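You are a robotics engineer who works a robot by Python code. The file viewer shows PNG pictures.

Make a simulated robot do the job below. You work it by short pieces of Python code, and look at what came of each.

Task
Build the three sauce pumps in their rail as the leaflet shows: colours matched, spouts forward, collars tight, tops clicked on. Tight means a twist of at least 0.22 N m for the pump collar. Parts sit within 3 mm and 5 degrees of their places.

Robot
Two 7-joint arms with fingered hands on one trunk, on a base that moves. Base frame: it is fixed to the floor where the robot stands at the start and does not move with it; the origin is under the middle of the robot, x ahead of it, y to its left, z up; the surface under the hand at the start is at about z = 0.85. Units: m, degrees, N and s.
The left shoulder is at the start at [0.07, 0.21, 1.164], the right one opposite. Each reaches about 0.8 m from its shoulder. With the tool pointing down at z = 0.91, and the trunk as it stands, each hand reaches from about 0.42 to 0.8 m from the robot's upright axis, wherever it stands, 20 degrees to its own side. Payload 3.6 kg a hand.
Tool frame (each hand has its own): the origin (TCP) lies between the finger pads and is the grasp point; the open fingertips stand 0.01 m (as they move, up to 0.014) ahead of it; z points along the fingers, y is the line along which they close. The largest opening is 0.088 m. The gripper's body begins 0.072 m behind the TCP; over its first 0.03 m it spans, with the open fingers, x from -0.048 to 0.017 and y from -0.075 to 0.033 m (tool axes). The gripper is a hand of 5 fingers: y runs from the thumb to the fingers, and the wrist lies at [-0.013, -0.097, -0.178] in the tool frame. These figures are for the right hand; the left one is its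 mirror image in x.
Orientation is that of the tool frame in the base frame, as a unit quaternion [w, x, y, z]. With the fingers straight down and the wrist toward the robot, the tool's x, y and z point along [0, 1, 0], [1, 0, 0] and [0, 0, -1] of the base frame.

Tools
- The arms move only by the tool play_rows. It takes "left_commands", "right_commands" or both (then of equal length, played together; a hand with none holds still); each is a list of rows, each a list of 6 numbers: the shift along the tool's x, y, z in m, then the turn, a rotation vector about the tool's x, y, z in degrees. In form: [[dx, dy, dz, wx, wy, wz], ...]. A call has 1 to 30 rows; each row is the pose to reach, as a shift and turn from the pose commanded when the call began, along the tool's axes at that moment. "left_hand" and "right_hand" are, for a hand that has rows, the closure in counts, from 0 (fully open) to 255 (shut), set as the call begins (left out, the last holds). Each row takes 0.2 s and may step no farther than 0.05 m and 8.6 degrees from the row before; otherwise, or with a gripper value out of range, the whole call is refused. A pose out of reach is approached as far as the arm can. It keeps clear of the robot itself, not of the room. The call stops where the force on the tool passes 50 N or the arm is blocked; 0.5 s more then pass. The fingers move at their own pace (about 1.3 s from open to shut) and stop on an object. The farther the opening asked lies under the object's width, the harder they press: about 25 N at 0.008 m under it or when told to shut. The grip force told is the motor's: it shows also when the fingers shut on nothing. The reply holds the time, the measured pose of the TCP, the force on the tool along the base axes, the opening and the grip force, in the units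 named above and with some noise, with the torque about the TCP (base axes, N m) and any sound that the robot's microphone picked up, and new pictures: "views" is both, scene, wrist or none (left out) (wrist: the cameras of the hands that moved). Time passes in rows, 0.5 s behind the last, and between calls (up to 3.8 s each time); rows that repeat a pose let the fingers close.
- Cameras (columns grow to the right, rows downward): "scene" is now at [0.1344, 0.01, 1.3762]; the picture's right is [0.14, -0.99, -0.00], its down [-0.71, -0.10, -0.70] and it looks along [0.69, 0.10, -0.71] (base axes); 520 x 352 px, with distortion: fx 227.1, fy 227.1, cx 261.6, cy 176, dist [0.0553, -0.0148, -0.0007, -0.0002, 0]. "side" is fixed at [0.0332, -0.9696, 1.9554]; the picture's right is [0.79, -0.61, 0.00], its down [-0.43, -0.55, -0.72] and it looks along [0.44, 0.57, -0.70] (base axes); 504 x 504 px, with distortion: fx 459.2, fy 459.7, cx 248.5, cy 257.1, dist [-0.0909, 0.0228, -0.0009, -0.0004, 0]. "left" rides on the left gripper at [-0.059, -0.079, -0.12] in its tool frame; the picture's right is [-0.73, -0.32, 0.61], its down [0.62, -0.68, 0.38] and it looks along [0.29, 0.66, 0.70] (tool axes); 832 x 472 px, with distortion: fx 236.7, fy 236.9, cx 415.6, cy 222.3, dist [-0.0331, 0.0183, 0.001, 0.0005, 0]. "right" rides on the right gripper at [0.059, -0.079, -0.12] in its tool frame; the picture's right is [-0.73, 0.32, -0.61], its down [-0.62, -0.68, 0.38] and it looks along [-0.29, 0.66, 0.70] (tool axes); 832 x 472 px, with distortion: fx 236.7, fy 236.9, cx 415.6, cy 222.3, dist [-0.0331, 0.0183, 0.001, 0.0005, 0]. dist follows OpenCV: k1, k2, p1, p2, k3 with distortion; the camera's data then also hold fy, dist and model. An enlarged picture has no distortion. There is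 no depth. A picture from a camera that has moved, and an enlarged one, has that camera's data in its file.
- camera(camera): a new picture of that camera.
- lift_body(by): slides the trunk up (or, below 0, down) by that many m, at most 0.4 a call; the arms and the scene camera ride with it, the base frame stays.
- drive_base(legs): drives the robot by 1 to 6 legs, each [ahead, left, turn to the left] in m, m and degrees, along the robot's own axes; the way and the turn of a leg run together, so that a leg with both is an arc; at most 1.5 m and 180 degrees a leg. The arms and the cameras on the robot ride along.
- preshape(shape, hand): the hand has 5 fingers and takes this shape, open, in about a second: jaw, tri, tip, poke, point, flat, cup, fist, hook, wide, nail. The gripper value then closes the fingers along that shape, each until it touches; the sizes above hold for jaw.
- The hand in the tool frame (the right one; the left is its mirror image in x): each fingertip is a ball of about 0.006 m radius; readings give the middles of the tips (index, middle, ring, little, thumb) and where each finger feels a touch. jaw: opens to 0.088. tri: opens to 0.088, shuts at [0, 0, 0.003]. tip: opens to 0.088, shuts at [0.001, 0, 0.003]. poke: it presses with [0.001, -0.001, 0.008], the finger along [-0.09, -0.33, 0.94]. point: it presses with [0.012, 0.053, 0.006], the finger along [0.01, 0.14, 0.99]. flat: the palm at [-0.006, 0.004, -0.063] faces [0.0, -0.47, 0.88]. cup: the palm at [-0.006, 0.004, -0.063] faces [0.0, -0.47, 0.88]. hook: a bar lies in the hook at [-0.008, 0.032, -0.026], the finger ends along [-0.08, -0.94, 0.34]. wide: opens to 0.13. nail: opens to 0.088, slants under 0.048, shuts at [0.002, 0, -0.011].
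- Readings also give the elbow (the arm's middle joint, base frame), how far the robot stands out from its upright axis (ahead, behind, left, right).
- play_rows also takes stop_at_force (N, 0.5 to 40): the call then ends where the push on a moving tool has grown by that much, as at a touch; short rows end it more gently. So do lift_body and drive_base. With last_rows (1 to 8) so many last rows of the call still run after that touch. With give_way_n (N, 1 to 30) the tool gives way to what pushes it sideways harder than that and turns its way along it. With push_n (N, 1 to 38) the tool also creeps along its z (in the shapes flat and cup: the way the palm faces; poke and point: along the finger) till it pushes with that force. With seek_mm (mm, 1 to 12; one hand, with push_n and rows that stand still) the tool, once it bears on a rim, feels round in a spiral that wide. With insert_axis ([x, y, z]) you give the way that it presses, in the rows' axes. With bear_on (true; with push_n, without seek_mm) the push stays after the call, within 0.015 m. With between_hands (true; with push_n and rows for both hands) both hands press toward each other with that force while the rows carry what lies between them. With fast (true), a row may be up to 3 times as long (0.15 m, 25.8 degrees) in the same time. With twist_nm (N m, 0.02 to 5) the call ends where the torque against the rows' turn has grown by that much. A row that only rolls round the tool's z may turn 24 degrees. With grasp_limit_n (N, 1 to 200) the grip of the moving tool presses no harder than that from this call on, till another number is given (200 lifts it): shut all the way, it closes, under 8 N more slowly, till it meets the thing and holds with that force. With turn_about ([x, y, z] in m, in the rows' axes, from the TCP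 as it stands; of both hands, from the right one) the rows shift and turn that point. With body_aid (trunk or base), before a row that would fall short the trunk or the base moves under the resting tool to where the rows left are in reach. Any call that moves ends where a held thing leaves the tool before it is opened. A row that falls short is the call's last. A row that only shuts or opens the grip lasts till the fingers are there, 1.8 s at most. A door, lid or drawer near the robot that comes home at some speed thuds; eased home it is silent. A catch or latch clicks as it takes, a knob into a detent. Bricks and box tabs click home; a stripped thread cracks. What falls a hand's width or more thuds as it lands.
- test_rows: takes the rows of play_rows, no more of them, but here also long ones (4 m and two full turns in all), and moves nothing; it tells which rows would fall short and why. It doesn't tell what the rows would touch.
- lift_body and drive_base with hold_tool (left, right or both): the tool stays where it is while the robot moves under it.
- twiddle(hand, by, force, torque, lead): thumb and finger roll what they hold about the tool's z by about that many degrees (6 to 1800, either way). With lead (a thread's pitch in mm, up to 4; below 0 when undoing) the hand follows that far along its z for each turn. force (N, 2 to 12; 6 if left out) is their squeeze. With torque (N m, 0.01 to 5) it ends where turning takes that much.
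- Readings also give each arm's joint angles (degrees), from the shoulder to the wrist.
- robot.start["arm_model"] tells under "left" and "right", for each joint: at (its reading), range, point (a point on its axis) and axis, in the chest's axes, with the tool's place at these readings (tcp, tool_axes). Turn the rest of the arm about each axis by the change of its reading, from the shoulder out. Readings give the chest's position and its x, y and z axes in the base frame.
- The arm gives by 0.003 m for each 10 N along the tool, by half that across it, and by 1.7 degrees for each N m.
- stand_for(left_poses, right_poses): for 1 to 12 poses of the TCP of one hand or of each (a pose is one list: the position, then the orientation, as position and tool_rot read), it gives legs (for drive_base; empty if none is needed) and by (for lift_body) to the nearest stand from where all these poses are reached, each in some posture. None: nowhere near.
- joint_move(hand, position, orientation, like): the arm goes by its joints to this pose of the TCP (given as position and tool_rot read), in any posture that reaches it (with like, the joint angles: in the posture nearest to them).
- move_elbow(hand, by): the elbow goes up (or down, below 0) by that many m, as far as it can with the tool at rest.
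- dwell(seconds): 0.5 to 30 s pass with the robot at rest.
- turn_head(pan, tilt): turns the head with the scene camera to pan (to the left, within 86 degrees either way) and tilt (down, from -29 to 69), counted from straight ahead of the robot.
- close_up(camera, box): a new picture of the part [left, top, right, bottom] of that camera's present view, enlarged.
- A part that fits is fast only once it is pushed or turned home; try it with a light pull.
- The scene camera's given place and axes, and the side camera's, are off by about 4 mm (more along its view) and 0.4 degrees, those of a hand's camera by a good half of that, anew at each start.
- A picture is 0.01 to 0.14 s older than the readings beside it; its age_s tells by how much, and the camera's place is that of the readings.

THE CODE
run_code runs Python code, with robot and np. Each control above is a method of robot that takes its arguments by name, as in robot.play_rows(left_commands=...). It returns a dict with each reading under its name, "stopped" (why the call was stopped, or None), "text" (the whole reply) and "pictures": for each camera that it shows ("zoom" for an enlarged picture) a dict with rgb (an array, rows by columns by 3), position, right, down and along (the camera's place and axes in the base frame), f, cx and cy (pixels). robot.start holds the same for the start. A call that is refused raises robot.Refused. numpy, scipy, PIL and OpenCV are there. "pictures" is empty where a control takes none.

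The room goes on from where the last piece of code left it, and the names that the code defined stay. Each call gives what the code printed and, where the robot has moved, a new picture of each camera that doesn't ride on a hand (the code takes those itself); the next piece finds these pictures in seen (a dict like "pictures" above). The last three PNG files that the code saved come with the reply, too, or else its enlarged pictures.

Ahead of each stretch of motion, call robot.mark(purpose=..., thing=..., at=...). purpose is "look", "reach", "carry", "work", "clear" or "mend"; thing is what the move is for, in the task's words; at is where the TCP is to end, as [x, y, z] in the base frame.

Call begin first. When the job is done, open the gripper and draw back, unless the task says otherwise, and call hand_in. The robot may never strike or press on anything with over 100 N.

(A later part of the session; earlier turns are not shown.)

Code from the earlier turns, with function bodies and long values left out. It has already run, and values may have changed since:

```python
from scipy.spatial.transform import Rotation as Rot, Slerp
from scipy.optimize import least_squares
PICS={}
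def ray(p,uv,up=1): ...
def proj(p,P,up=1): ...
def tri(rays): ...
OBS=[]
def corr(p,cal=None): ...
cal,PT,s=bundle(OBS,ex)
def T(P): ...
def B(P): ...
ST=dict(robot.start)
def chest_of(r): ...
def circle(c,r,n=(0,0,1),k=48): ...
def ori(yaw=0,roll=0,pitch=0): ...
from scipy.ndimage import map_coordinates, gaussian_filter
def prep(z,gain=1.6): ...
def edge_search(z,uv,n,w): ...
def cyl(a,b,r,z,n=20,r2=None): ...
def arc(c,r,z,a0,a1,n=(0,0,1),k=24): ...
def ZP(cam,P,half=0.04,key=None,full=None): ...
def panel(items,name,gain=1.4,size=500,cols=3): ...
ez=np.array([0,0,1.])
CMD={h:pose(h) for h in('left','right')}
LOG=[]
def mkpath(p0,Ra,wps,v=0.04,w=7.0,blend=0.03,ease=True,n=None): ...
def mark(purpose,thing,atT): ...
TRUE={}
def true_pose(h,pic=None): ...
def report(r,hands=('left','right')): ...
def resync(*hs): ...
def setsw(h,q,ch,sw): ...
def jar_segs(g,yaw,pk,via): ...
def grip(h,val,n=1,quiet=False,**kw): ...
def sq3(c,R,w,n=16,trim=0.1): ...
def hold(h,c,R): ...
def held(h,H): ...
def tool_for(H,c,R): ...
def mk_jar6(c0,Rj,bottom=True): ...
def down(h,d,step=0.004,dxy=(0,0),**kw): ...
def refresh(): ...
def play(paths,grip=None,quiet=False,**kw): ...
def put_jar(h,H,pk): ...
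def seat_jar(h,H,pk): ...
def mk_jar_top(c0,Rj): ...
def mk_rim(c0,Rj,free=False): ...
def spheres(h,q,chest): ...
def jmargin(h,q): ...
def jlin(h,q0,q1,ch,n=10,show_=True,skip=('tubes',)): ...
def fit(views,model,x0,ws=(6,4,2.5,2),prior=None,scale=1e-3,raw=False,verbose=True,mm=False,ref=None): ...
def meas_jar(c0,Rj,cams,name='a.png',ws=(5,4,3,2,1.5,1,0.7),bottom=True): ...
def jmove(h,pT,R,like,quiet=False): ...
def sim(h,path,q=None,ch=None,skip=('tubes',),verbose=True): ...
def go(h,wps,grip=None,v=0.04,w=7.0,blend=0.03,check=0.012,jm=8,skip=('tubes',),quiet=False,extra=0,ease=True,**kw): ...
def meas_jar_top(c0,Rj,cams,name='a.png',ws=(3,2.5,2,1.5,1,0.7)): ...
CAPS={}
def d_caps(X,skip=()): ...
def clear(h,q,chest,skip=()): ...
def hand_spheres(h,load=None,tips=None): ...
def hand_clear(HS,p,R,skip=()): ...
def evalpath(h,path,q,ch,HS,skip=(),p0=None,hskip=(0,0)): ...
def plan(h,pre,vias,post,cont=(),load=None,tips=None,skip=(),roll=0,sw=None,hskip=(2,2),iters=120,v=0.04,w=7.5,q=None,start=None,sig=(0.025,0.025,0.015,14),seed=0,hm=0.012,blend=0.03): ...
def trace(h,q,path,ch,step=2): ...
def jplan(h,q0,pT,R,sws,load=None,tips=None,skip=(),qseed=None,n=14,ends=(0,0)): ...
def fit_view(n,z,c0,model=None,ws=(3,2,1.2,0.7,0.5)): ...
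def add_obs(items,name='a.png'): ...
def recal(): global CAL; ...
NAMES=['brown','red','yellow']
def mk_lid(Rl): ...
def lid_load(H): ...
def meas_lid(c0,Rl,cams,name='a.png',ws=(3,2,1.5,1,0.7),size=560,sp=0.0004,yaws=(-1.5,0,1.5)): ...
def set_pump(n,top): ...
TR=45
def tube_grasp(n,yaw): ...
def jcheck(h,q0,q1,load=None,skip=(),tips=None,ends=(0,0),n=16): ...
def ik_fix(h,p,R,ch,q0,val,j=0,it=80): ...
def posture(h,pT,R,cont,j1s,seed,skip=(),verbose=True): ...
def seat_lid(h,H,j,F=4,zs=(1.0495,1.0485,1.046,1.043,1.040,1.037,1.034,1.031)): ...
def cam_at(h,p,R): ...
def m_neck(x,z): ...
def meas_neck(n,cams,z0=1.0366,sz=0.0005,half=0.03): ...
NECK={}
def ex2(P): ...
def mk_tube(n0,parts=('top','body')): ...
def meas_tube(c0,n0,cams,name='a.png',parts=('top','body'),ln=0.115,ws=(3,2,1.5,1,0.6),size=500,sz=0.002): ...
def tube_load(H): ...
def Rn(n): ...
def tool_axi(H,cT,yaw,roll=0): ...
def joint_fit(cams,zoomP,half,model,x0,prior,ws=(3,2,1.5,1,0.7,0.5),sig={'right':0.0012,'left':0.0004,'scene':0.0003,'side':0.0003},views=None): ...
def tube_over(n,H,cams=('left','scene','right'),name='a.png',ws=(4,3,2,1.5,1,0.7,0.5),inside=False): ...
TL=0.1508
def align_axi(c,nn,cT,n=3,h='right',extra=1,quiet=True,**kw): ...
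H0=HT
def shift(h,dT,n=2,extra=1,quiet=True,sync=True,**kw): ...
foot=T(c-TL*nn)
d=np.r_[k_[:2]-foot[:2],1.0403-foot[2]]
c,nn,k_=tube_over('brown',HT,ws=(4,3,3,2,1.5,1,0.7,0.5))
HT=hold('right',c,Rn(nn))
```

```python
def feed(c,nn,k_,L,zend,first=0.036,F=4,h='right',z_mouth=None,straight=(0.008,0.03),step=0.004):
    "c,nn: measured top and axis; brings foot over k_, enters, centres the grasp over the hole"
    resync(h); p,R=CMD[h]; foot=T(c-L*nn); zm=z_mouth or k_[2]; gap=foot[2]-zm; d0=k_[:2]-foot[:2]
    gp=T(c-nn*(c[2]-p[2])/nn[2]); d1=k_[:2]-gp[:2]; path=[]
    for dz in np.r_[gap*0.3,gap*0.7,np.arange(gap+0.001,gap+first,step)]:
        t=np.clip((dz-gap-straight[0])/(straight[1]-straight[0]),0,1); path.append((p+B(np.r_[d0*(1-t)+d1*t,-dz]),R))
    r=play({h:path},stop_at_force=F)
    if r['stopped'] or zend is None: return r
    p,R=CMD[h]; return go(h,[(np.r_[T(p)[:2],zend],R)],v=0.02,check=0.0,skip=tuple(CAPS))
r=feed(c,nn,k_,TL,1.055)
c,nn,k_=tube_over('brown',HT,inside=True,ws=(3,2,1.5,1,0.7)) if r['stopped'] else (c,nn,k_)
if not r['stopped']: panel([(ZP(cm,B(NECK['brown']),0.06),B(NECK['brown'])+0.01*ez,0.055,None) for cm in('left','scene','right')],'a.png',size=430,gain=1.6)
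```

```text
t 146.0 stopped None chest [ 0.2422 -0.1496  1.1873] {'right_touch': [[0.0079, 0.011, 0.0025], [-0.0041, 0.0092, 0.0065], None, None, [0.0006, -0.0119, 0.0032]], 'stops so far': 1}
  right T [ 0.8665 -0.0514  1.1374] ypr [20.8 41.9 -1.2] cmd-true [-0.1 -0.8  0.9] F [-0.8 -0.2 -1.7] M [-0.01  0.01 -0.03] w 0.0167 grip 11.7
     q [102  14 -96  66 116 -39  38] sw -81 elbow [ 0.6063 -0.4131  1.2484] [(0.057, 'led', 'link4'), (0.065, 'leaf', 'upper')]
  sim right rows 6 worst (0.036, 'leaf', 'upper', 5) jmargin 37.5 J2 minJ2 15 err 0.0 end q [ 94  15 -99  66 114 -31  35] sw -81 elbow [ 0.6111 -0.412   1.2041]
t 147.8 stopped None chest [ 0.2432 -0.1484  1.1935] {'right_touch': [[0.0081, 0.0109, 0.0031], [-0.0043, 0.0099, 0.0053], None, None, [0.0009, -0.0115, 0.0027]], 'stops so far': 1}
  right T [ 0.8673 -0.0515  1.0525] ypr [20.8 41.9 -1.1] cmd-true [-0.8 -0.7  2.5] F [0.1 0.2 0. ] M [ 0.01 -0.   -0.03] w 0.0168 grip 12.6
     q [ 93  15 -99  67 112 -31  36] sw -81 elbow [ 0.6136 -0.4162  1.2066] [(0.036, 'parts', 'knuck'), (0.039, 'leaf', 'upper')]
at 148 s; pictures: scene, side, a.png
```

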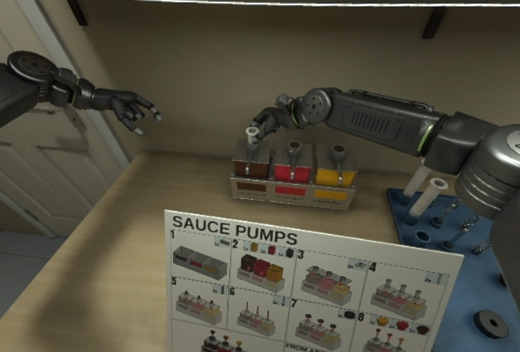

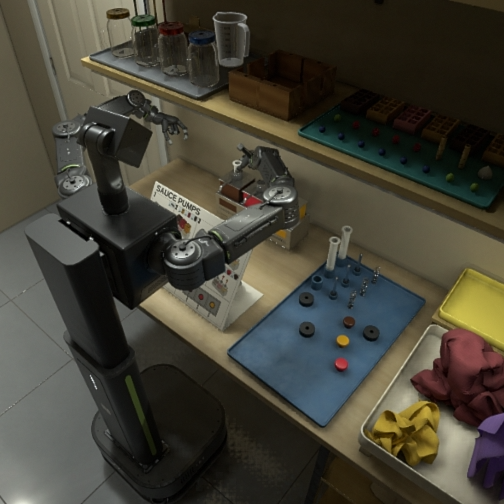

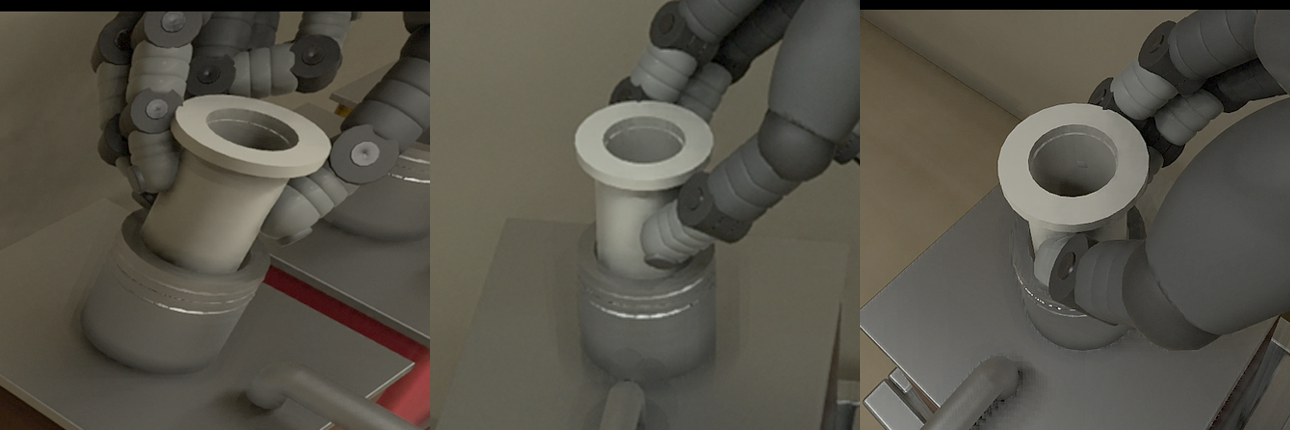

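```python
def must(e):
    if not e['ok']: raise RuntimeError('plan not ok')
def fetch_tube(n,prev,vias,yaw=-15,dest=None):
    mark('clear','tube',T(CMD['right'][0])+[0,-0.02,0.03]); grip('right',130,quiet=True); set_pump(prev,1.028); resync('right')
    p=T(CMD['right'][0]); R0_=CMD['right'][1]; g,R=tube_grasp(n,yaw); g=g+[-0.001,0,0]; pre=g-0.035*T(R[:,2])
    PR,e=plan('right',[(p-0.03*T(R0_[:,2])+[0,0,0.012],R0_)],vias,[(pre+[0,-0.008,0.03],R),(pre,R)],cont=[(g,R),(g+[0,0,0.075],R)],roll=TR,hskip=(2,2),iters=50,hm=0.014,blend=0.02,sig=(0.02,0.02,0.012,8)); must(e)
    mark('reach','tube',g); play({'right':PR},quiet=True)
    resync('right'); path=mkpath(*CMD['right'],[(g,R)],v=0.015); e=evalpath('right',path,ST['right_joint angles'],chest_of(ST),hand_spheres('right'),(n,),CMD['right']); print(e['W'],e['H'])
    assert e['H'][0]>0.003
    play({'right':path},quiet=True)
    r=grip('right',255,grasp_limit_n=12); CAPS.pop(n)
    return (np.array([0.0148,0.0003,-0.0118]),R.T)
HT=fetch_tube('t2','brown',[[0.80,-0.25,1.10,10],[0.78,-0.43,1.085,-5]])
def plan_tube(n,vias,iters=50):
    p=T(CMD['right'][0]); R=CMD['right'][1]; tgt=(NECK[n]+[-0.0004,-0.0098,0.1425],ori(20.8,42.5,-1.2))
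    PR,e=plan('right',[(p+[0,0,0.075],R)],vias,[(tgt[0]+[-0.02,-0.025,0.002],tgt[1]),tgt],cont=[(tgt[0]-[0,0,0.125],tgt[1])],roll=TR,load=tube_load(HT),hm=0.009,iters=iters,hskip=(3,3),sig=(0.02,0.02,0.006,6),blend=0.02)
    return PR,e,tgt
PR,e,tgt=plan_tube('red',[[0.77,-0.39,1.15,5],[0.76,-0.26,1.18,20]])
panel([(ZP(cm,B(NECK['brown']),0.06),B(NECK['brown']),0.045,None) for cm in('left','scene')]+[(ZP('right',PT['t2'],0.06),PT['t2']-0.02*ez,0.05,None)],'a.png',size=400,gain=1.6)
```

```text
plan right rows 16 arm (0.023, 'parts', 'knuck', 1) hand (0.018, 'Pyellow') jm 26 J3 minJ2 16 err 0.0 dq 23 end sw 81 [  95   82 -107   95  120  -27   22] vias [[0.86, -0.264, 1.068, -6.923], [0.793, -0.433, 1.075, 10.037]]
(0.044, 'parts', 'knuck', 4) (0.015533006188401201, 't3')
t 156.4 stopped None chest [ 0.2404 -0.1516  1.1922] {'left_mean force': [-0.01, -0.04, -0.27], 'right_mean force': [0.14, -0.02, 0.03], 'right_touch': [[0.0055, 0.0098, 0.0019], [-0.0064, 0.0091, 0.0043], None, None, [-0.0013, -0.0153, 0.0024]], 'stops so far': 1}
  right T [ 0.7953 -0.4995  0.9886] ypr [-14.9  45.   -0.2] cmd-true [-0.4  1.3  0.7] F [0.2 0.6 0.3] M [-0.03  0.02 -0.01] w 0.0182 grip 11.5
     q [  92   80 -108   97  114  -21   28] sw -79 elbow [ 0.3869 -0.6584  1.1874] [(0.014, 'parts', 'knuck'), (0.134, 'table', 'knuck')]
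  plan right rows 15 arm (0.026, 'shelf', 'wrist', 13) hand (0.011, 'spy') jm 25 J6 minJ2 30 err 0.0 dq 6 end sw 82 [106  30 -98  71 128 -45  26] vias [[0.767, -0.397, 1.138, 8.501], [0.715, -0.281, 1.166, 37.037]]
at 156 s; pictures: scene, side, a.png
```

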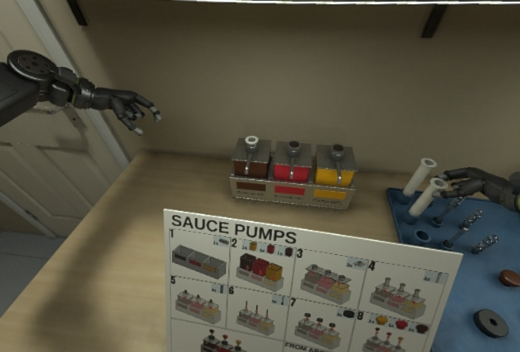

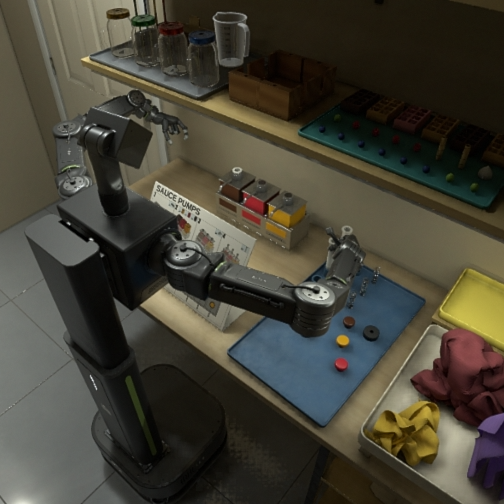

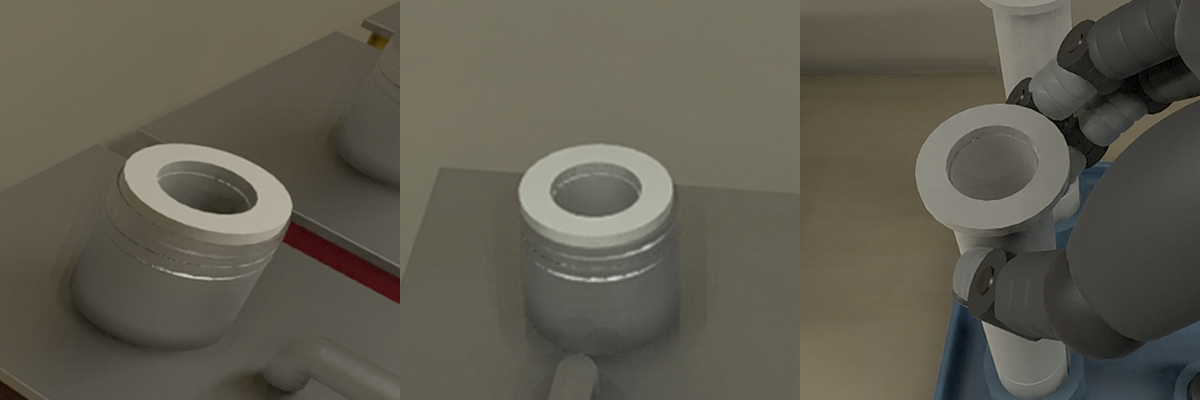

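```python
for k in('spy','spr','spb'): CAPS.pop(k)
for n in NAMES:
    for i,u in enumerate((0.772,0.79,0.81,0.83)): CAPS[f'sp{n}{i}']=(u,NECK[n][1],1.008,1.016,0.008)
PR,e,tgt=plan_tube('red',[[0.785,-0.40,1.145,5],[0.79,-0.28,1.18,18]],iters=0); must(e)
mark('carry','tube',tgt[0]-[0,0,0.125]); play({'right':PR+[PR[-1]]})
H_=(np.array([0.0144,0.001,-0.0119]),Rn(np.array([0.0,0,1]))); n_t=np.array([0.645,0,-0.764]); HT=(H_[0],np.c_[np.cross([0,1,0],n_t),[0,1,0],n_t])
c,nn,k_=tube_over('red',HT,ws=(7,6,5,4,3,2,1.5,1,0.7,0.5)); HT=hold('right',c,Rn(nn))
```

```text
plan right rows 13 arm (0.023, 'bracket', 'wrist', 8) hand (0.022, 'spyellow1') jm 34 J6 minJ2 30 err 0.0 dq 7 end sw 85 [105  30 -95  71 125 -46  27] vias [[0.785, -0.4, 1.145, 5.0], [0.79, -0.28, 1.18, 18.0]]
t 160.3 stopped None chest [ 0.2417 -0.1513  1.1889] {'right_touch': [[0.0059, 0.0097, 0.0032], [-0.0062, 0.0102, 0.0044], None, None, [0.0003, -0.0134, 0.002]], 'stops so far': 1}
  right T [ 0.8628 -0.1696  1.1786] ypr [20.8 42.3 -1.3] cmd-true [-0.4  0.3  1.2] F [-1.2  0.7 -0.8] M [-0.01  0.02  0.01] w 0.0158 grip 12.3
     q [106  31 -95  73 124 -46  28] sw -84 elbow [ 0.5755 -0.4977  1.2635] [(0.028, 'shelf', 'wrist'), (0.034, 'led', 'link4')]
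tube top [ 0.8604 -0.1698  1.1972] axis [ 0.71 -4.77] len 0.1507 foot z 1.0465 axis-neck mm [-4.76  3.14] neck [ 0.8632 -0.1596  1.0373] (263, 0.94, 0.24) [[-0.0, -0.1, 0.7], [0.1, 0.0, 0.1], [0.3, -0.6, 1.6]]
at 160 s; pictures: scene, side, a.png
```

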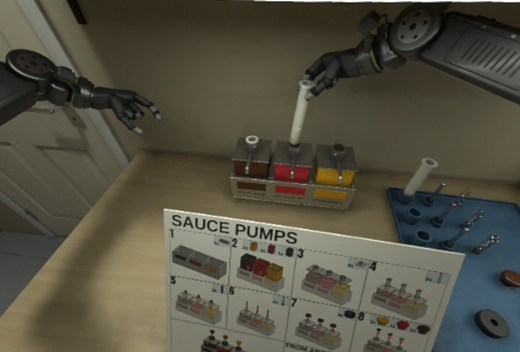

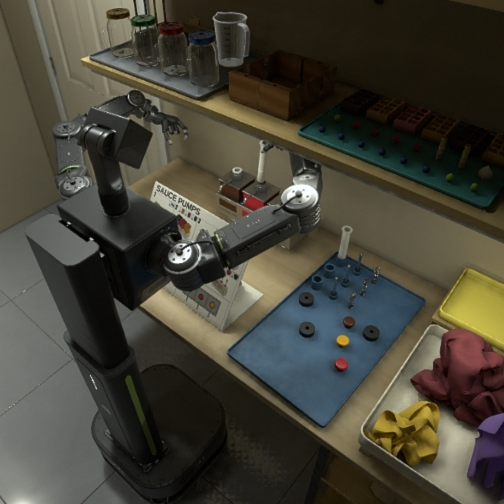

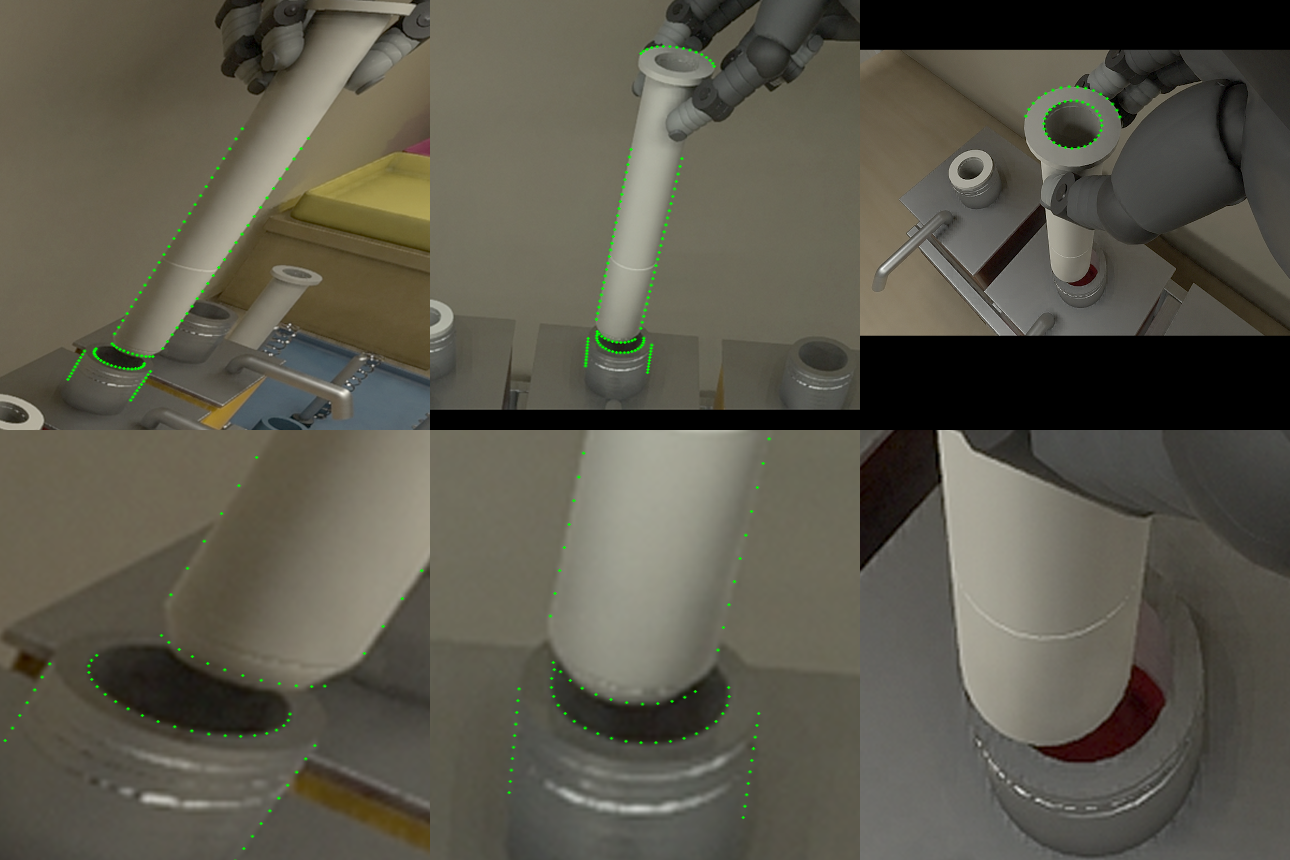

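```python
def put_tube(n,c,nn,k_,H):
    for i in range(3):
        foot=T(c-TL*nn); d=np.r_[k_[:2]-foot[:2],1.0408-foot[2]]
        if np.linalg.norm(d[:2])<0.002 and i>0: break
        shift('right',d); c,nn,k_=tube_over(n,H,ws=(4,3,2,1.5,1,0.7,0.5),name='b.png'); H=hold('right',c,Rn(nn))
    else: raise RuntimeError('not aligned')
    NECK[n][:2]=k_[:2]
    return feed(c,nn,k_,TL,1.056,straight=(0.006,0.024),first=0.03),H
r,HT=put_tube('red',c,nn,k_,HT)
if not r['stopped']:
    HT=fetch_tube('t3','red',[[0.84,-0.33,1.09,5],[0.85,-0.46,1.07,-10]],yaw=-15)
    PR,e,tgt=plan_tube('yellow',[[0.85,-0.42,1.14,5]],iters=0)
    panel([(ZP(cm,B(NECK['red']),0.06),B(NECK['red']),0.045,None) for cm in('left','scene')]+[(ZP('right',PT['t3'],0.06),PT['t3']-0.02*ez,0.05,None)],'b.png',size=400,gain=1.6)
```

```text
tube top [ 0.8644 -0.1724  1.1912] axis [-0.68 -5.52] len 0.1572 foot z 1.0341 axis-neck mm [3.35 2.05] neck [ 0.8629 -0.1595  1.0373] (262, 0.96, 0.23) [[0.4, -0.1, 0.9], [0.0, 0.0, 0.0], [-0.6, -0.1, 0.6]]
tube top [ 0.8612 -0.1736  1.1912] axis [-0.54 -5.54] len 0.1498 foot z 1.0415 axis-neck mm [-0.38  0.88] neck [ 0.863  -0.1596  1.0373] (261, 0.96, 0.22) [[0.1, -0.1, 0.8], [0.0, 0.0, 0.0], [-0.0, -0.3, -0.1]]
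t 164.8 stopped None chest [ 0.2418 -0.1513  1.1891] {'right_touch': [[0.0081, 0.0103, 0.0033], [-0.0042, 0.0099, 0.0032], None, None, [0.0011, -0.0144, 0.0028]], 'stops so far': 1}
  right T [ 0.8643 -0.1623  1.1382] ypr [20.7 42.3 -1.2] cmd-true [ 0.8  1.5 -0. ] F [-0.2  0.3 -1. ] M [-0.02  0.01 -0.01] w 0.0152 grip 11.7
     q [102  30 -97  74 124 -41  27] sw -83 elbow [ 0.5782 -0.4955  1.2477] [(0.058, 'led', 'link4'), (0.066, 'bracket', 'link4')]
  sim right rows 6 worst (0.054, 'jars', 'knuck', 5) jmargin 40.3 J5 minJ2 30 err 0.0 end q [ 94  31 -99  75 122 -34  22] sw -82 elbow [ 0.5852 -0.4935  1.2044]
t 166.3 stopped None chest [ 0.2428 -0.1509  1.189 ] {'right_touch': [[0.0074, 0.0099, 0.003], [-0.0062, 0.0095, 0.0041], None, None, [0.0004, -0.0138, 0.0028]], 'stops so far': 1}
  right T [ 0.8652 -0.1624  1.0565] ypr [20.9 42.4 -1.3] cmd-true [-0.   1.5 -0.5] F [-0.8 -0.2  0.2] M [-0.04  0.02 -0.01] w 0.0152 grip 11.5
     q [ 94  31 -99  76 122 -34  23] sw -82 elbow [ 0.5855 -0.4962  1.2073] [(0.04, 'parts', 'knuck'), (0.056, 'jars', 'knuck')]
  plan right rows 13 arm (0.024, 'parts', 'knuck', 1) hand (0.02, 't3') jm 36 J5 minJ2 32 err 0.0 dq 10 end sw 82 [ 89  69 -99  77 127 -31  15] vias [[0.859, -0.364, 1.058, 8.13], [0.851, -0.427, 1.05, -9.36]]
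(0.048, 'parts', 'knuck', 3) (0.04527387563406118, 'p3')
t 174.9 stopped None chest [ 0.2408 -0.1509  1.1908] {'left_mean force': [0.0, 0.12, 0.05], 'right_mean force': [0.07, 0.07, 0.21], 'right_touch': [[0.0067, 0.0089, 0.0024], [-0.0077, 0.0095, 0.0038], None, None, [-0.0004, -0.013, 0.0021]], 'stops so far': 1}
  right T [ 0.8649 -0.5003  0.9898] ypr [-14.7  44.9  -0.4] cmd-true [ 0.  -1.3 -0.4] F [ 0.5 -0.5  0.8] M [ 0.03 -0.03  0.01] w 0.016 grip 12.0
     q [  86   67 -100   79  124  -25   19] sw -80 elbow [ 0.4485 -0.6358  1.1754] [(0.011, 'parts', 'knuck'), (0.134, 'table', 'knuck')]
  plan right rows 10 arm (0.018, 'bracket', 'wrist', 8) hand (0.036, 'jars') jm 25 J6 minJ2 42 err 0.0 dq 6 end sw 90 [103  42 -92  70 130 -55  15] vias [[0.85, -0.42, 1.14, 5.0]]
at 175 s; pictures: scene, side, b.png
```

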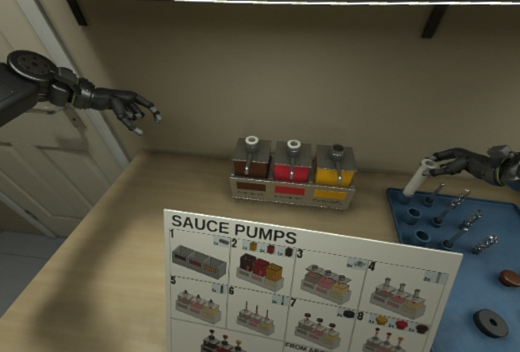

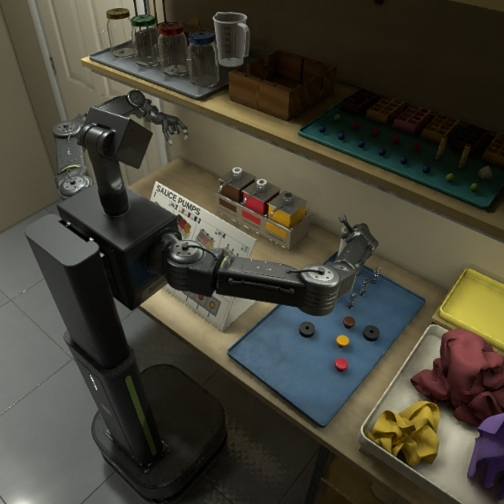

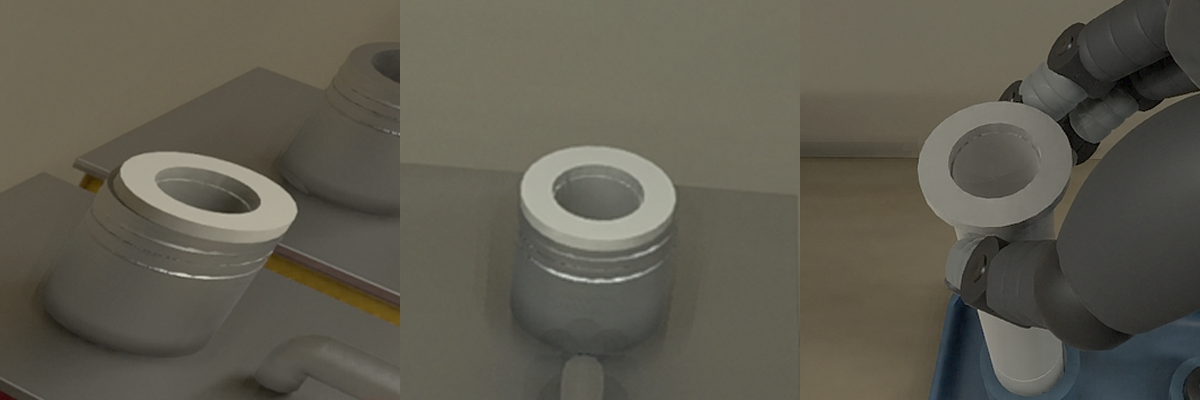

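```python
p=T(CMD['right'][0]); R=CMD['right'][1]; tgt=(NECK['yellow']+[-0.0004,-0.0115,0.1415],ori(20.8,45,-1.2))
PR,e=plan('right',[(p+[0,0,0.075],R)],[[0.855,-0.42,1.145,5]],[(tgt[0]+[-0.002,-0.03,0.001],tgt[1]),tgt],cont=[(tgt[0]-[0,0,0.125],tgt[1])],roll=TR,load=tube_load(HT),iters=0,hskip=(3,3),blend=0.02); must(e)
mark('carry','tube',tgt[0]-[0,0,0.123]); play({'right':PR+[PR[-1]]*2})
n_t=np.array([0.655,0,-0.756]); HT=(H_[0],np.c_[np.cross([0,1,0],n_t),[0,1,0],n_t])
c,nn,k_=tube_over('yellow',HT,ws=(7,6,5,4,3,2,1.5,1,0.7,0.5)); HT=hold('right',c,Rn(nn))
```

```text
plan right rows 10 arm (0.026, 'bracket', 'wrist', 8) hand (0.039, 'jars') jm 24 J6 minJ2 42 err 0.0 dq 6 end sw 91 [102  42 -91  69 132 -55  14] vias [[0.855, -0.42, 1.145, 5.0]]
t 178.0 stopped None chest [ 0.242  -0.1511  1.1903] {'left_mean force': [0.24, -0.2, -0.02], 'right_mean force': [0.08, 0.19, -0.51], 'right_touch': [[0.005, 0.0093, 0.0021], [-0.0087, 0.0109, 0.0032], None, None, [-0.0024, -0.0131, 0.0017]], 'stops so far': 1}
  right T [ 0.8596 -0.2823  1.1805] ypr [20.3 44.9 -1. ] cmd-true [ 1.8 -0.7 -1.7] F [ 0.   0.2 -0.6] M [ 0.03  0.   -0.01] w 0.0155 grip 12.0
     q [104  43 -93  71 133 -54  15] sw -89 elbow [ 0.5417 -0.5516  1.2474] [(0.022, 'bracket', 'wrist'), (0.03, 'shelf', 'wrist')]
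tube top [ 0.8601 -0.286   1.1982] axis [-1.46 -4.6 ] len 0.1505 foot z 1.0478 axis-neck mm [ 2.49 -1.3 ] neck [ 0.8618 -0.2717  1.0373] (283, 0.94, 0.24) [[2.4, -0.6, 1.7], [0.0, -0.0, 0.1], [-1.7, 0.3, 0.7]]
at 178 s; pictures: scene, side, a.png
```

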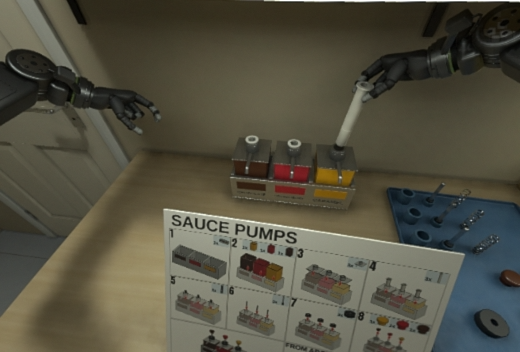

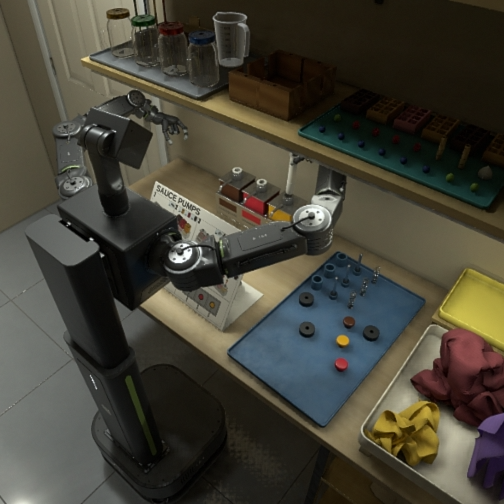

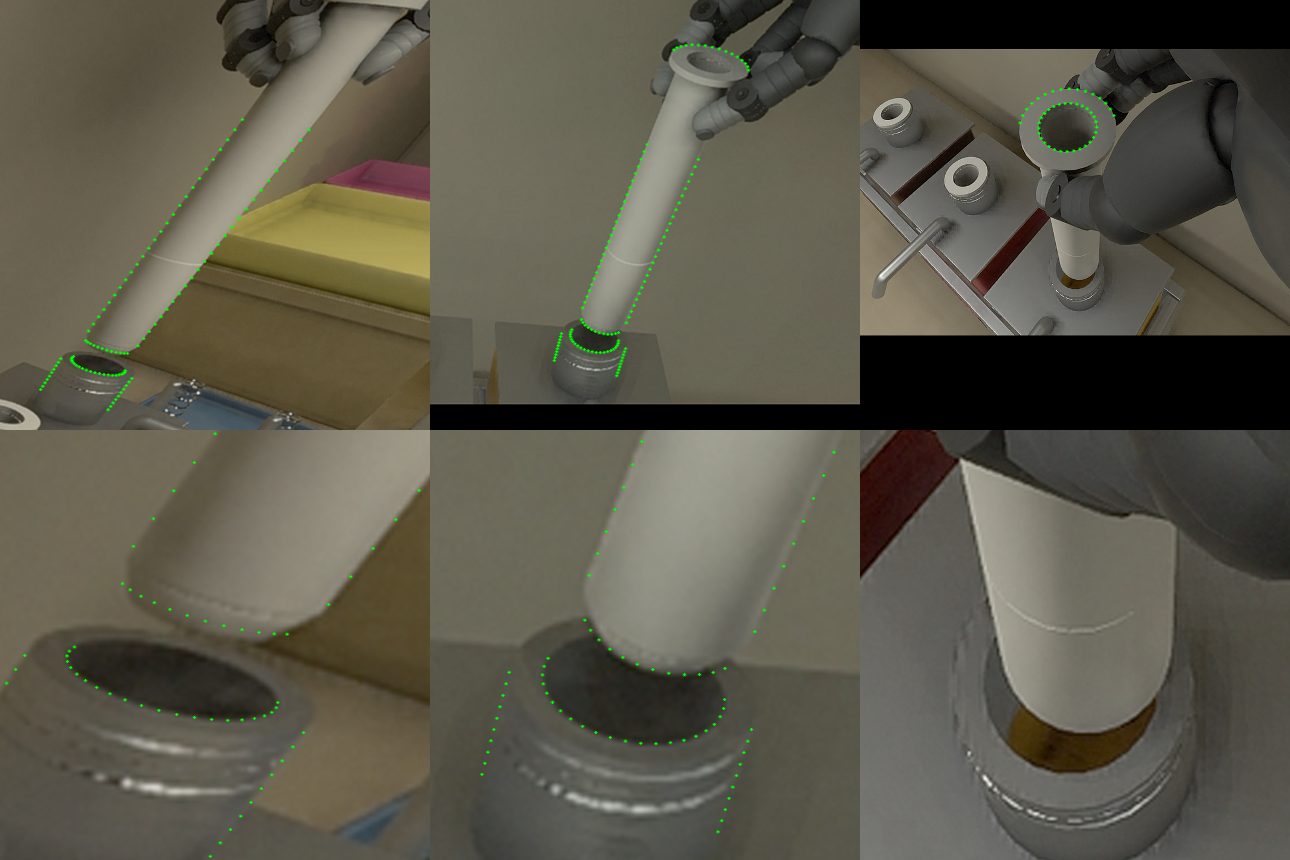

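```python
r,HT=put_tube('yellow',c,nn,k_,HT)
if not r['stopped']:
    mark('clear','tube',T(CMD['right'][0])+[0,-0.02,0.03]); grip('right',150,quiet=True); set_pump('yellow',1.028)
for n in('s1','s2','s3','ky','kb','kr'):
    rr=[ray(corr(PICS[k]),uv) for k,m,uv in OBS if m==n]; PT[n]=tri(rr)[0]; print(n,T(PT[n]))
print([T(PT[n]) for n in('t1','t2','t3','p1','p2','p3')])
def m_spring(x,z):
    c=x[:3]; return [arc(c,x[3],z,100,260,k=16)]+cyl(c-0.003*ez,c-0.06*ez,x[3],z,30)
it=[]
for n in('s1','s2','s3'):
    vs=[ZP('scene',PT[n]-0.03*ez,0.05)]+([PICS['side_s1'],PICS['right_s1']] if n=='s1' else [])
    it+=[(z,PT[n]-0.033*ez,0.05,(lambda zc,n=n:m_spring(np.r_[PT[n],0.009],zc)+[circle(np.r_[PT[n][:2],0.857],0.009)])) for z in vs]
it.append((ZP('scene',B(NECK['yellow']),0.06),B(NECK['yellow']),0.05,None))
panel(it,'a.png',size=480,gain=1.6)
```

```text
tube top [ 0.857  -0.2848  1.1913] axis [-1.53 -4.01] len 0.1509 foot z 1.0404 axis-neck mm [-0.7  -2.24] neck [ 0.8618 -0.2717  1.0373] (283, 0.93, 0.23) [[2.2, -0.6, 1.7], [0.0, -0.0, 0.1], [-0.2, -1.6, 0.1]]
tube top [ 0.8644 -0.284   1.1878] axis [-1.42 -4.03] len 0.1521 foot z 1.0357 axis-neck mm [ 0.34 -0.38] neck [ 0.8678 -0.273   1.0373] (278, 0.93, 0.24) [[-3.7, 0.8, 1.8], [0.0, 0.0, 0.1], [-6.7, 1.4, 3.9]]
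t 182.0 stopped None chest [ 0.2419 -0.1512  1.1903] {'right_touch': [[0.0061, 0.0085, 0.0017], [-0.0066, 0.0099, 0.0032], None, None, [0.0006, -0.0137, 0.0016]], 'stops so far': 1}
  right T [ 0.8626 -0.2691  1.1427] ypr [20.8 44.9 -1.1] cmd-true [-0.3 -0.6  1. ] F [ 0.  -0.4 -1.3] M [ 0.01 -0.01  0.05] w 0.017 grip 12.1
     q [100  43 -93  73 131 -50  14] sw -89 elbow [ 0.5479 -0.5491  1.2309] [(0.059, 'bracket', 'wrist'), (0.067, 'shelf', 'wrist')]
  sim right rows 6 worst (0.051, 'jars', 'knuck', 5) jmargin 31.5 J6 minJ2 43 err 0.0 end q [ 90  43 -93  74 132 -43   6] sw -87 elbow [ 0.5501 -0.5507  1.1877]
t 183.6 stopped None chest [ 0.2428 -0.1505  1.193 ] {'right_touch': [[0.0054, 0.0078, 0.0019], [-0.0089, 0.01, 0.0021], None, None, [-0.0015, -0.0134, 0.0021]], 'stops so far': 1}
  right T [ 0.8622 -0.27    1.0552] ypr [20.8 45.  -0.9] cmd-true [0.1 0.3 0.8] F [-0.2 -0.7  0.1] M [ 0.02  0.03 -0.01] w 0.017 grip 11.9
     q [ 89  44 -92  75 131 -43   7] sw -88 elbow [ 0.5469 -0.5539  1.1895] [(0.035, 'parts', 'knuck'), (0.053, 'jars', 'knuck')]
s1 [ 0.7201 -0.6225  0.9237]
s2 [ 0.7897 -0.6262  0.9238]
s3 [ 0.8609 -0.6297  0.9226]
ky [ 0.5828 -0.6747  0.8772]
kb [ 0.6547 -0.6539  0.8766]
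kr [ 0.5145 -0.7122  0.8775]
[array([ 0.7265, -0.4928,  1.0084]), array([ 0.7965, -0.4961,  1.0083]), array([ 0.8665, -0.4995,  1.0082]), array([ 0.723 , -0.5578,  0.9434]), array([ 0.794 , -0.5609,  0.9413]), array([ 0.8638, -0.5644,  0.9412])]
at 185 s; pictures: scene, side, b.png, a.png
```

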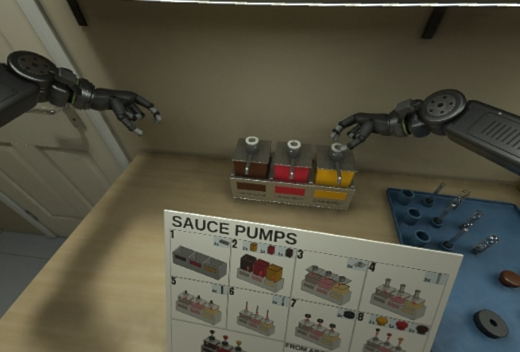

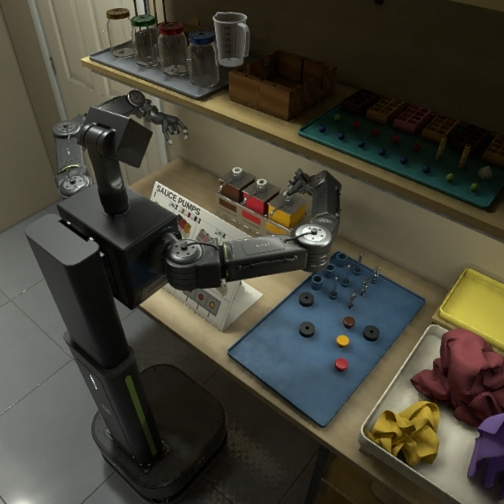

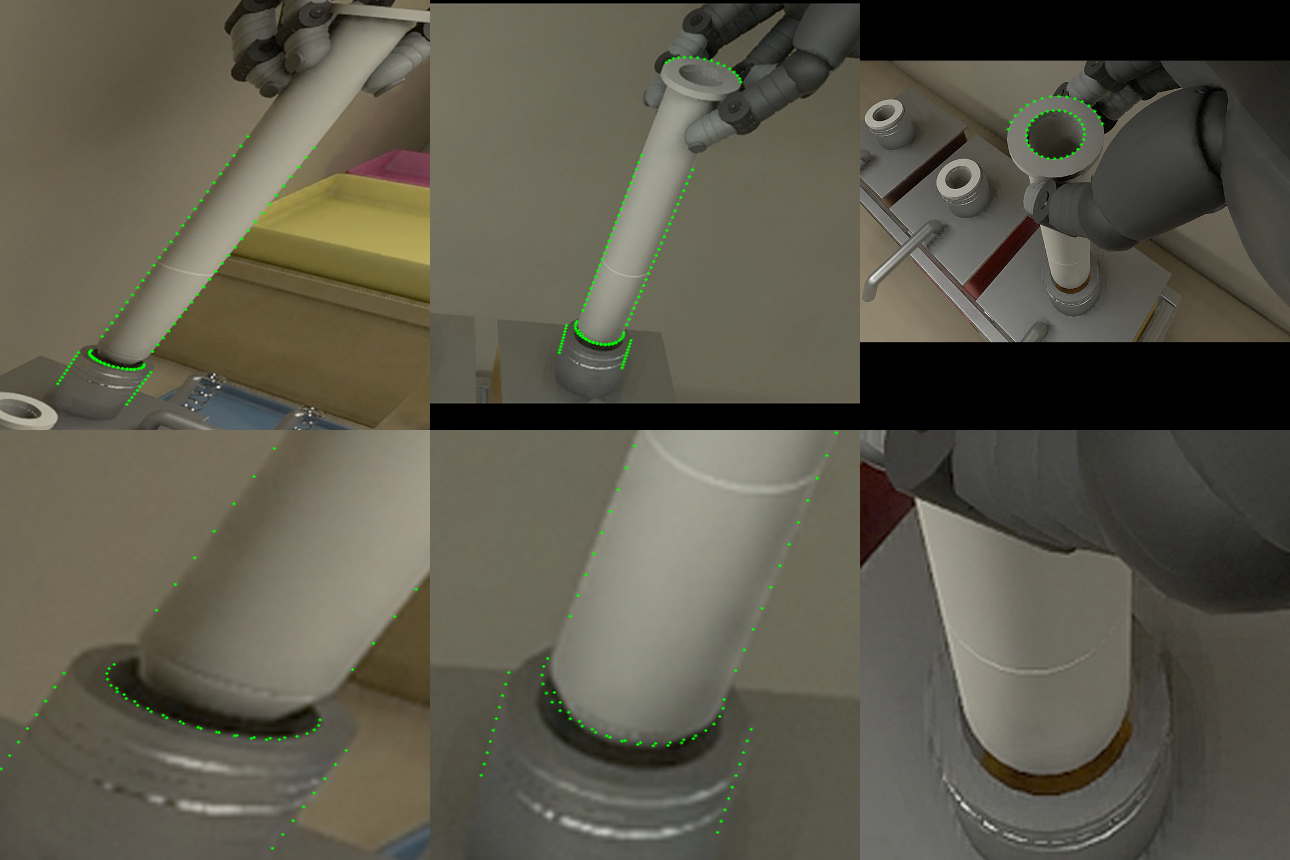

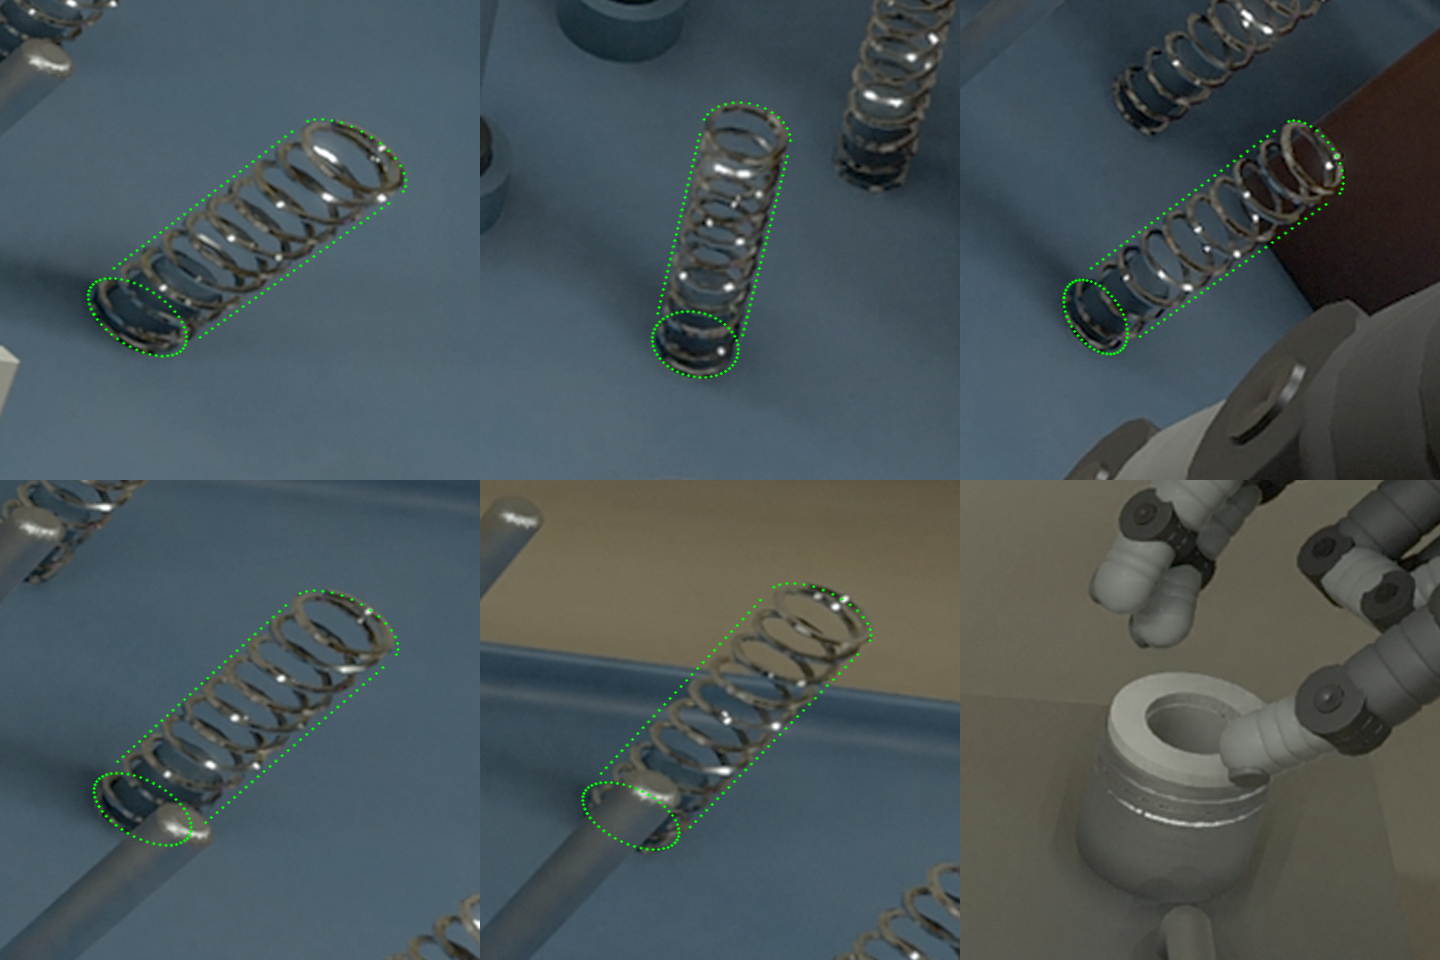

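```python
NECK['yellow'][:2]=[0.8618,-0.2717]
def fit(views,model,x0,ws=(6,4,2.5,2),prior=None,scale=1e-3,raw=False,verbose=True,mm=False,ref=None):
    x=np.array(x0,float); V=[]
    for z in views: prep(z); V.append(z if raw else corr(z))
    for w in ws:
        D=[]
        for z in V:
            L=model(x,z)
            if not len(L): D.append(None); continue
            X=np.vstack(L); ppm=z['f']/np.median((X-z['position'])@z['along'])*1e-3
            UV=[proj(z,l) for l in L]; N=[]
            for u in UV:
                t=np.gradient(u,axis=0); t/=np.linalg.norm(t,axis=1)[:,None]+1e-9; N.append(np.c_[-t[:,1],t[:,0]])
            n=np.vstack(N); wp=max(2,w*ppm) if mm else w
            e,ok,m=edge_search(z,np.vstack(UV),n,wp); sig=np.hypot(0.5,0.2*ppm) if mm else 0.6
            D.append((e,n,ok,0.6/max(sig,0.25*wp if mm else 0)))
        def raw_r(x): return np.concatenate([(((proj(z,np.vstack(model(x,z)))-d[0])*d[1]).sum(1))[d[2]]*d[3] for z,d in zip(V,D) if d is not None])
        def f(x):
            r=raw_r(x); r=np.sign(r)*0.6*np.sqrt(np.log1p((r/0.6)**2))
            return np.r_[r,np.array(prior(x),float).ravel()] if prior else r
        s=least_squares(f,x,x_scale=scale,max_nfev=30); x=s.x
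    r=raw_r(x); fit.q=(len(r),round(float((np.abs(r)<1).mean()),2),round(float(np.median(np.abs(r))),2))
    if verbose: print('   fit n,inl,med',fit.q)
    return x
from scipy.optimize import minimize
SP=dict(r=0.0078,pitch=0.0066,hand=1,L=0.067)
def helix(c,n,ph,t0=0.005,t1=0.062,sp=None,k=220):
    sp=sp or SP; R=Rn(n); t=np.linspace(t0,t1,k); a=ph-sp['hand']*2*np.pi*t/sp['pitch']
    return c+np.c_[sp['r']*np.cos(a),sp['r']*np.sin(a),-t]@R.T
def energy(z,c,smm):
    g=prep(z); ppm=z['f']/((c-z['position'])@z['along'])*1e-3
    G=np.sqrt(sum(np.gradient(ch)[0]**2+np.gradient(ch)[1]**2 for ch in g)); G=np.minimum(G,np.percentile(G,97)+6)**0.7
    E=gaussian_filter(G,max(0.7,smm*ppm)); return E-gaussian_filter(G,max(3,3*ppm))*0.7
def samp(E,uv): return map_coordinates(E,[uv[:,1],uv[:,0]],order=1,mode='constant')
c=PT['s1']; vs=[corr(z) for z in(ZP('scene',c-0.03*ez,0.05),PICS['side_s1'],PICS['right_s1'],PICS['left_s1'])]
Es=[energy(z,c,0.4) for z in vs]; res=[]
for hand in(1,-1):
    for pitch in np.arange(0.005,0.0085,0.0001):
        for ph in np.arange(0,6.28,0.3):
            X=helix(c,ez,ph,sp=dict(r=0.0077,pitch=pitch,hand=hand)); res.append((sum(samp(E,proj(z,X)).mean() for z,E in zip(vs,Es)),hand,pitch,ph))
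res.sort(reverse=True); print(res[:3],np.median([r_[0] for r_ in res]))
_,hand,pitch,ph=res[0]
o=minimize(lambda x:-sum(samp(E,proj(z,helix(c+np.r_[x[:2]*1e-3,0],ez,x[2],sp=dict(r=x[3]*1e-3,pitch=x[4]*1e-4,hand=hand)))).mean() for z,E in zip(vs,Es)),[0,0,ph,7.7,pitch*1e4],method='Powell'); print(o.x,o.fun)
SP.update(r=o.x[3]*1e-3,pitch=o.x[4]*1e-4,hand=hand)
panel([(z0,c-0.033*ez,0.045,[helix(c+np.r_[o.x[:2]*1e-3,0],ez,o.x[2])]) for z0 in(PICS['tmp_scene'],PICS['side_s1'],PICS['left_s1'])],'a.png',size=420,gain=1.6)
```

```text
[(np.float32(12.596428), 1, np.float64(0.007200000000000006), np.float64(0.3)), (np.float32(12.425594), 1, np.float64(0.007100000000000006), np.float64(0.6)), (np.float32(12.424815), 1, np.float64(0.007300000000000006), np.float64(6.0))] 9.543608
[ 0.0351 -0.384   0.301   7.6664 72.0395] -12.832603
at 185 s; pictures: a.png
```

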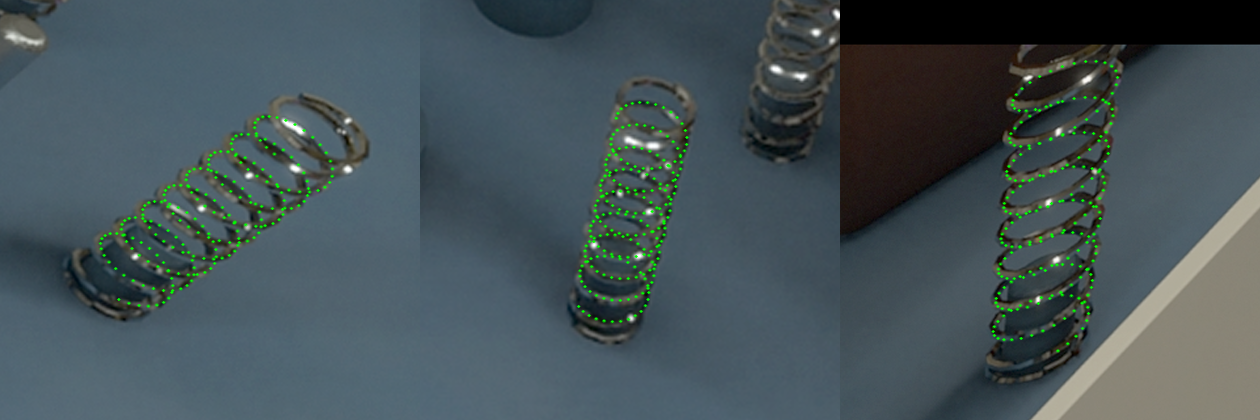

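```python
PT['s1']=PT['s1']+np.r_[o.x[:2]*1e-3,0]
ROW=T(PT['t2']-PT['t1']); ROW[2]=0
for k in('s','p'):
    b=np.mean([T(PT[f'{k}{i+1}'])-i*ROW for i in range(3)],0) if k=='p' else T(PT['s1'])
    for i in range(3): PT[f'{k}{i+1}']=B(b+i*ROW); CAPS[f'{k}{i+1}']=(*(b+i*ROW)[:2],)+CAPS[f'{k}{i+1}'][2:]
for i in range(3): CAPS[f'h{i}']=(*T(PT[f't{i+1}'])[:2],0.86,0.875,0.018)
print(T(PT['s1']),T(PT['p1']))
YP=25; ZF=1.0403
def carry_wps(g,yaw,n,zh,zl):
    pk=NECK[n][:2]
    return [(g,ori(yaw)),(g+[0,0,0.05],ori(yaw)),([g[0]*0.5+0.39,-0.47,zh-0.06],ori(yaw*0.5+8)),([0.80,max(pk[1]-0.08,-0.36),zh],ori(YP-3)),(np.r_[pk,zh],ori(YP)),(np.r_[pk,zl],ori(YP))]
def reach(part,g,yaw,n,zh,zl,pre,vias,thing,grip_,iters=60,hover=0.035,sw=None,run=True):
    PR,e=plan('right',pre,vias,[(g+[0,0,hover+0.03],ori(yaw)),(g+[0,0,hover],ori(yaw))],cont=carry_wps(g,yaw,n,zh,zl),hskip=(2,0),iters=iters,hm=0.014,blend=0.025,sig=(0.02,0.02,0.012,10),sw=sw)
    if run:
        must(e); mark('reach',thing,g); play({'right':PR},grip={'right':grip_})
    return PR,e
resync('right'); p=T(CMD['right'][0]); R=CMD['right'][1]; g=T(PT['s1'])-[0,0,0.008]
for yaw in(-10,10):
    PR,e=reach('s1',g,yaw,'brown',1.107,1.052,[(p-0.025*T(R[:,2])+[0,0,0.012],R)],[[0.80,-0.45,1.05,10,20]],'spring',165,run=False,iters=40)
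```

```text
[ 0.72   -0.6229  0.9237] [ 0.7236 -0.5576  0.942 ]
  plan right rows 13 arm (0.03, 'led', 'link4', 15) hand (0.021, 's1') jm 14 J6 minJ2 1 err 0.0 dq 10 end sw 82 [  97   89 -109  105   66  -46   36] vias [[0.789, -0.494, 1.038, 14.832]]
  plan right rows 13 arm (0.031, 'led', 'link4', 15) hand (0.021, 's1') jm 14 J6 minJ2 1 err 0.0 dq 5 end sw 82 [  94   89 -106   98   90  -41   -2] vias [[0.781, -0.481, 1.006, 14.832]]
at 185 s; pictures: none, as the robot has not moved
```

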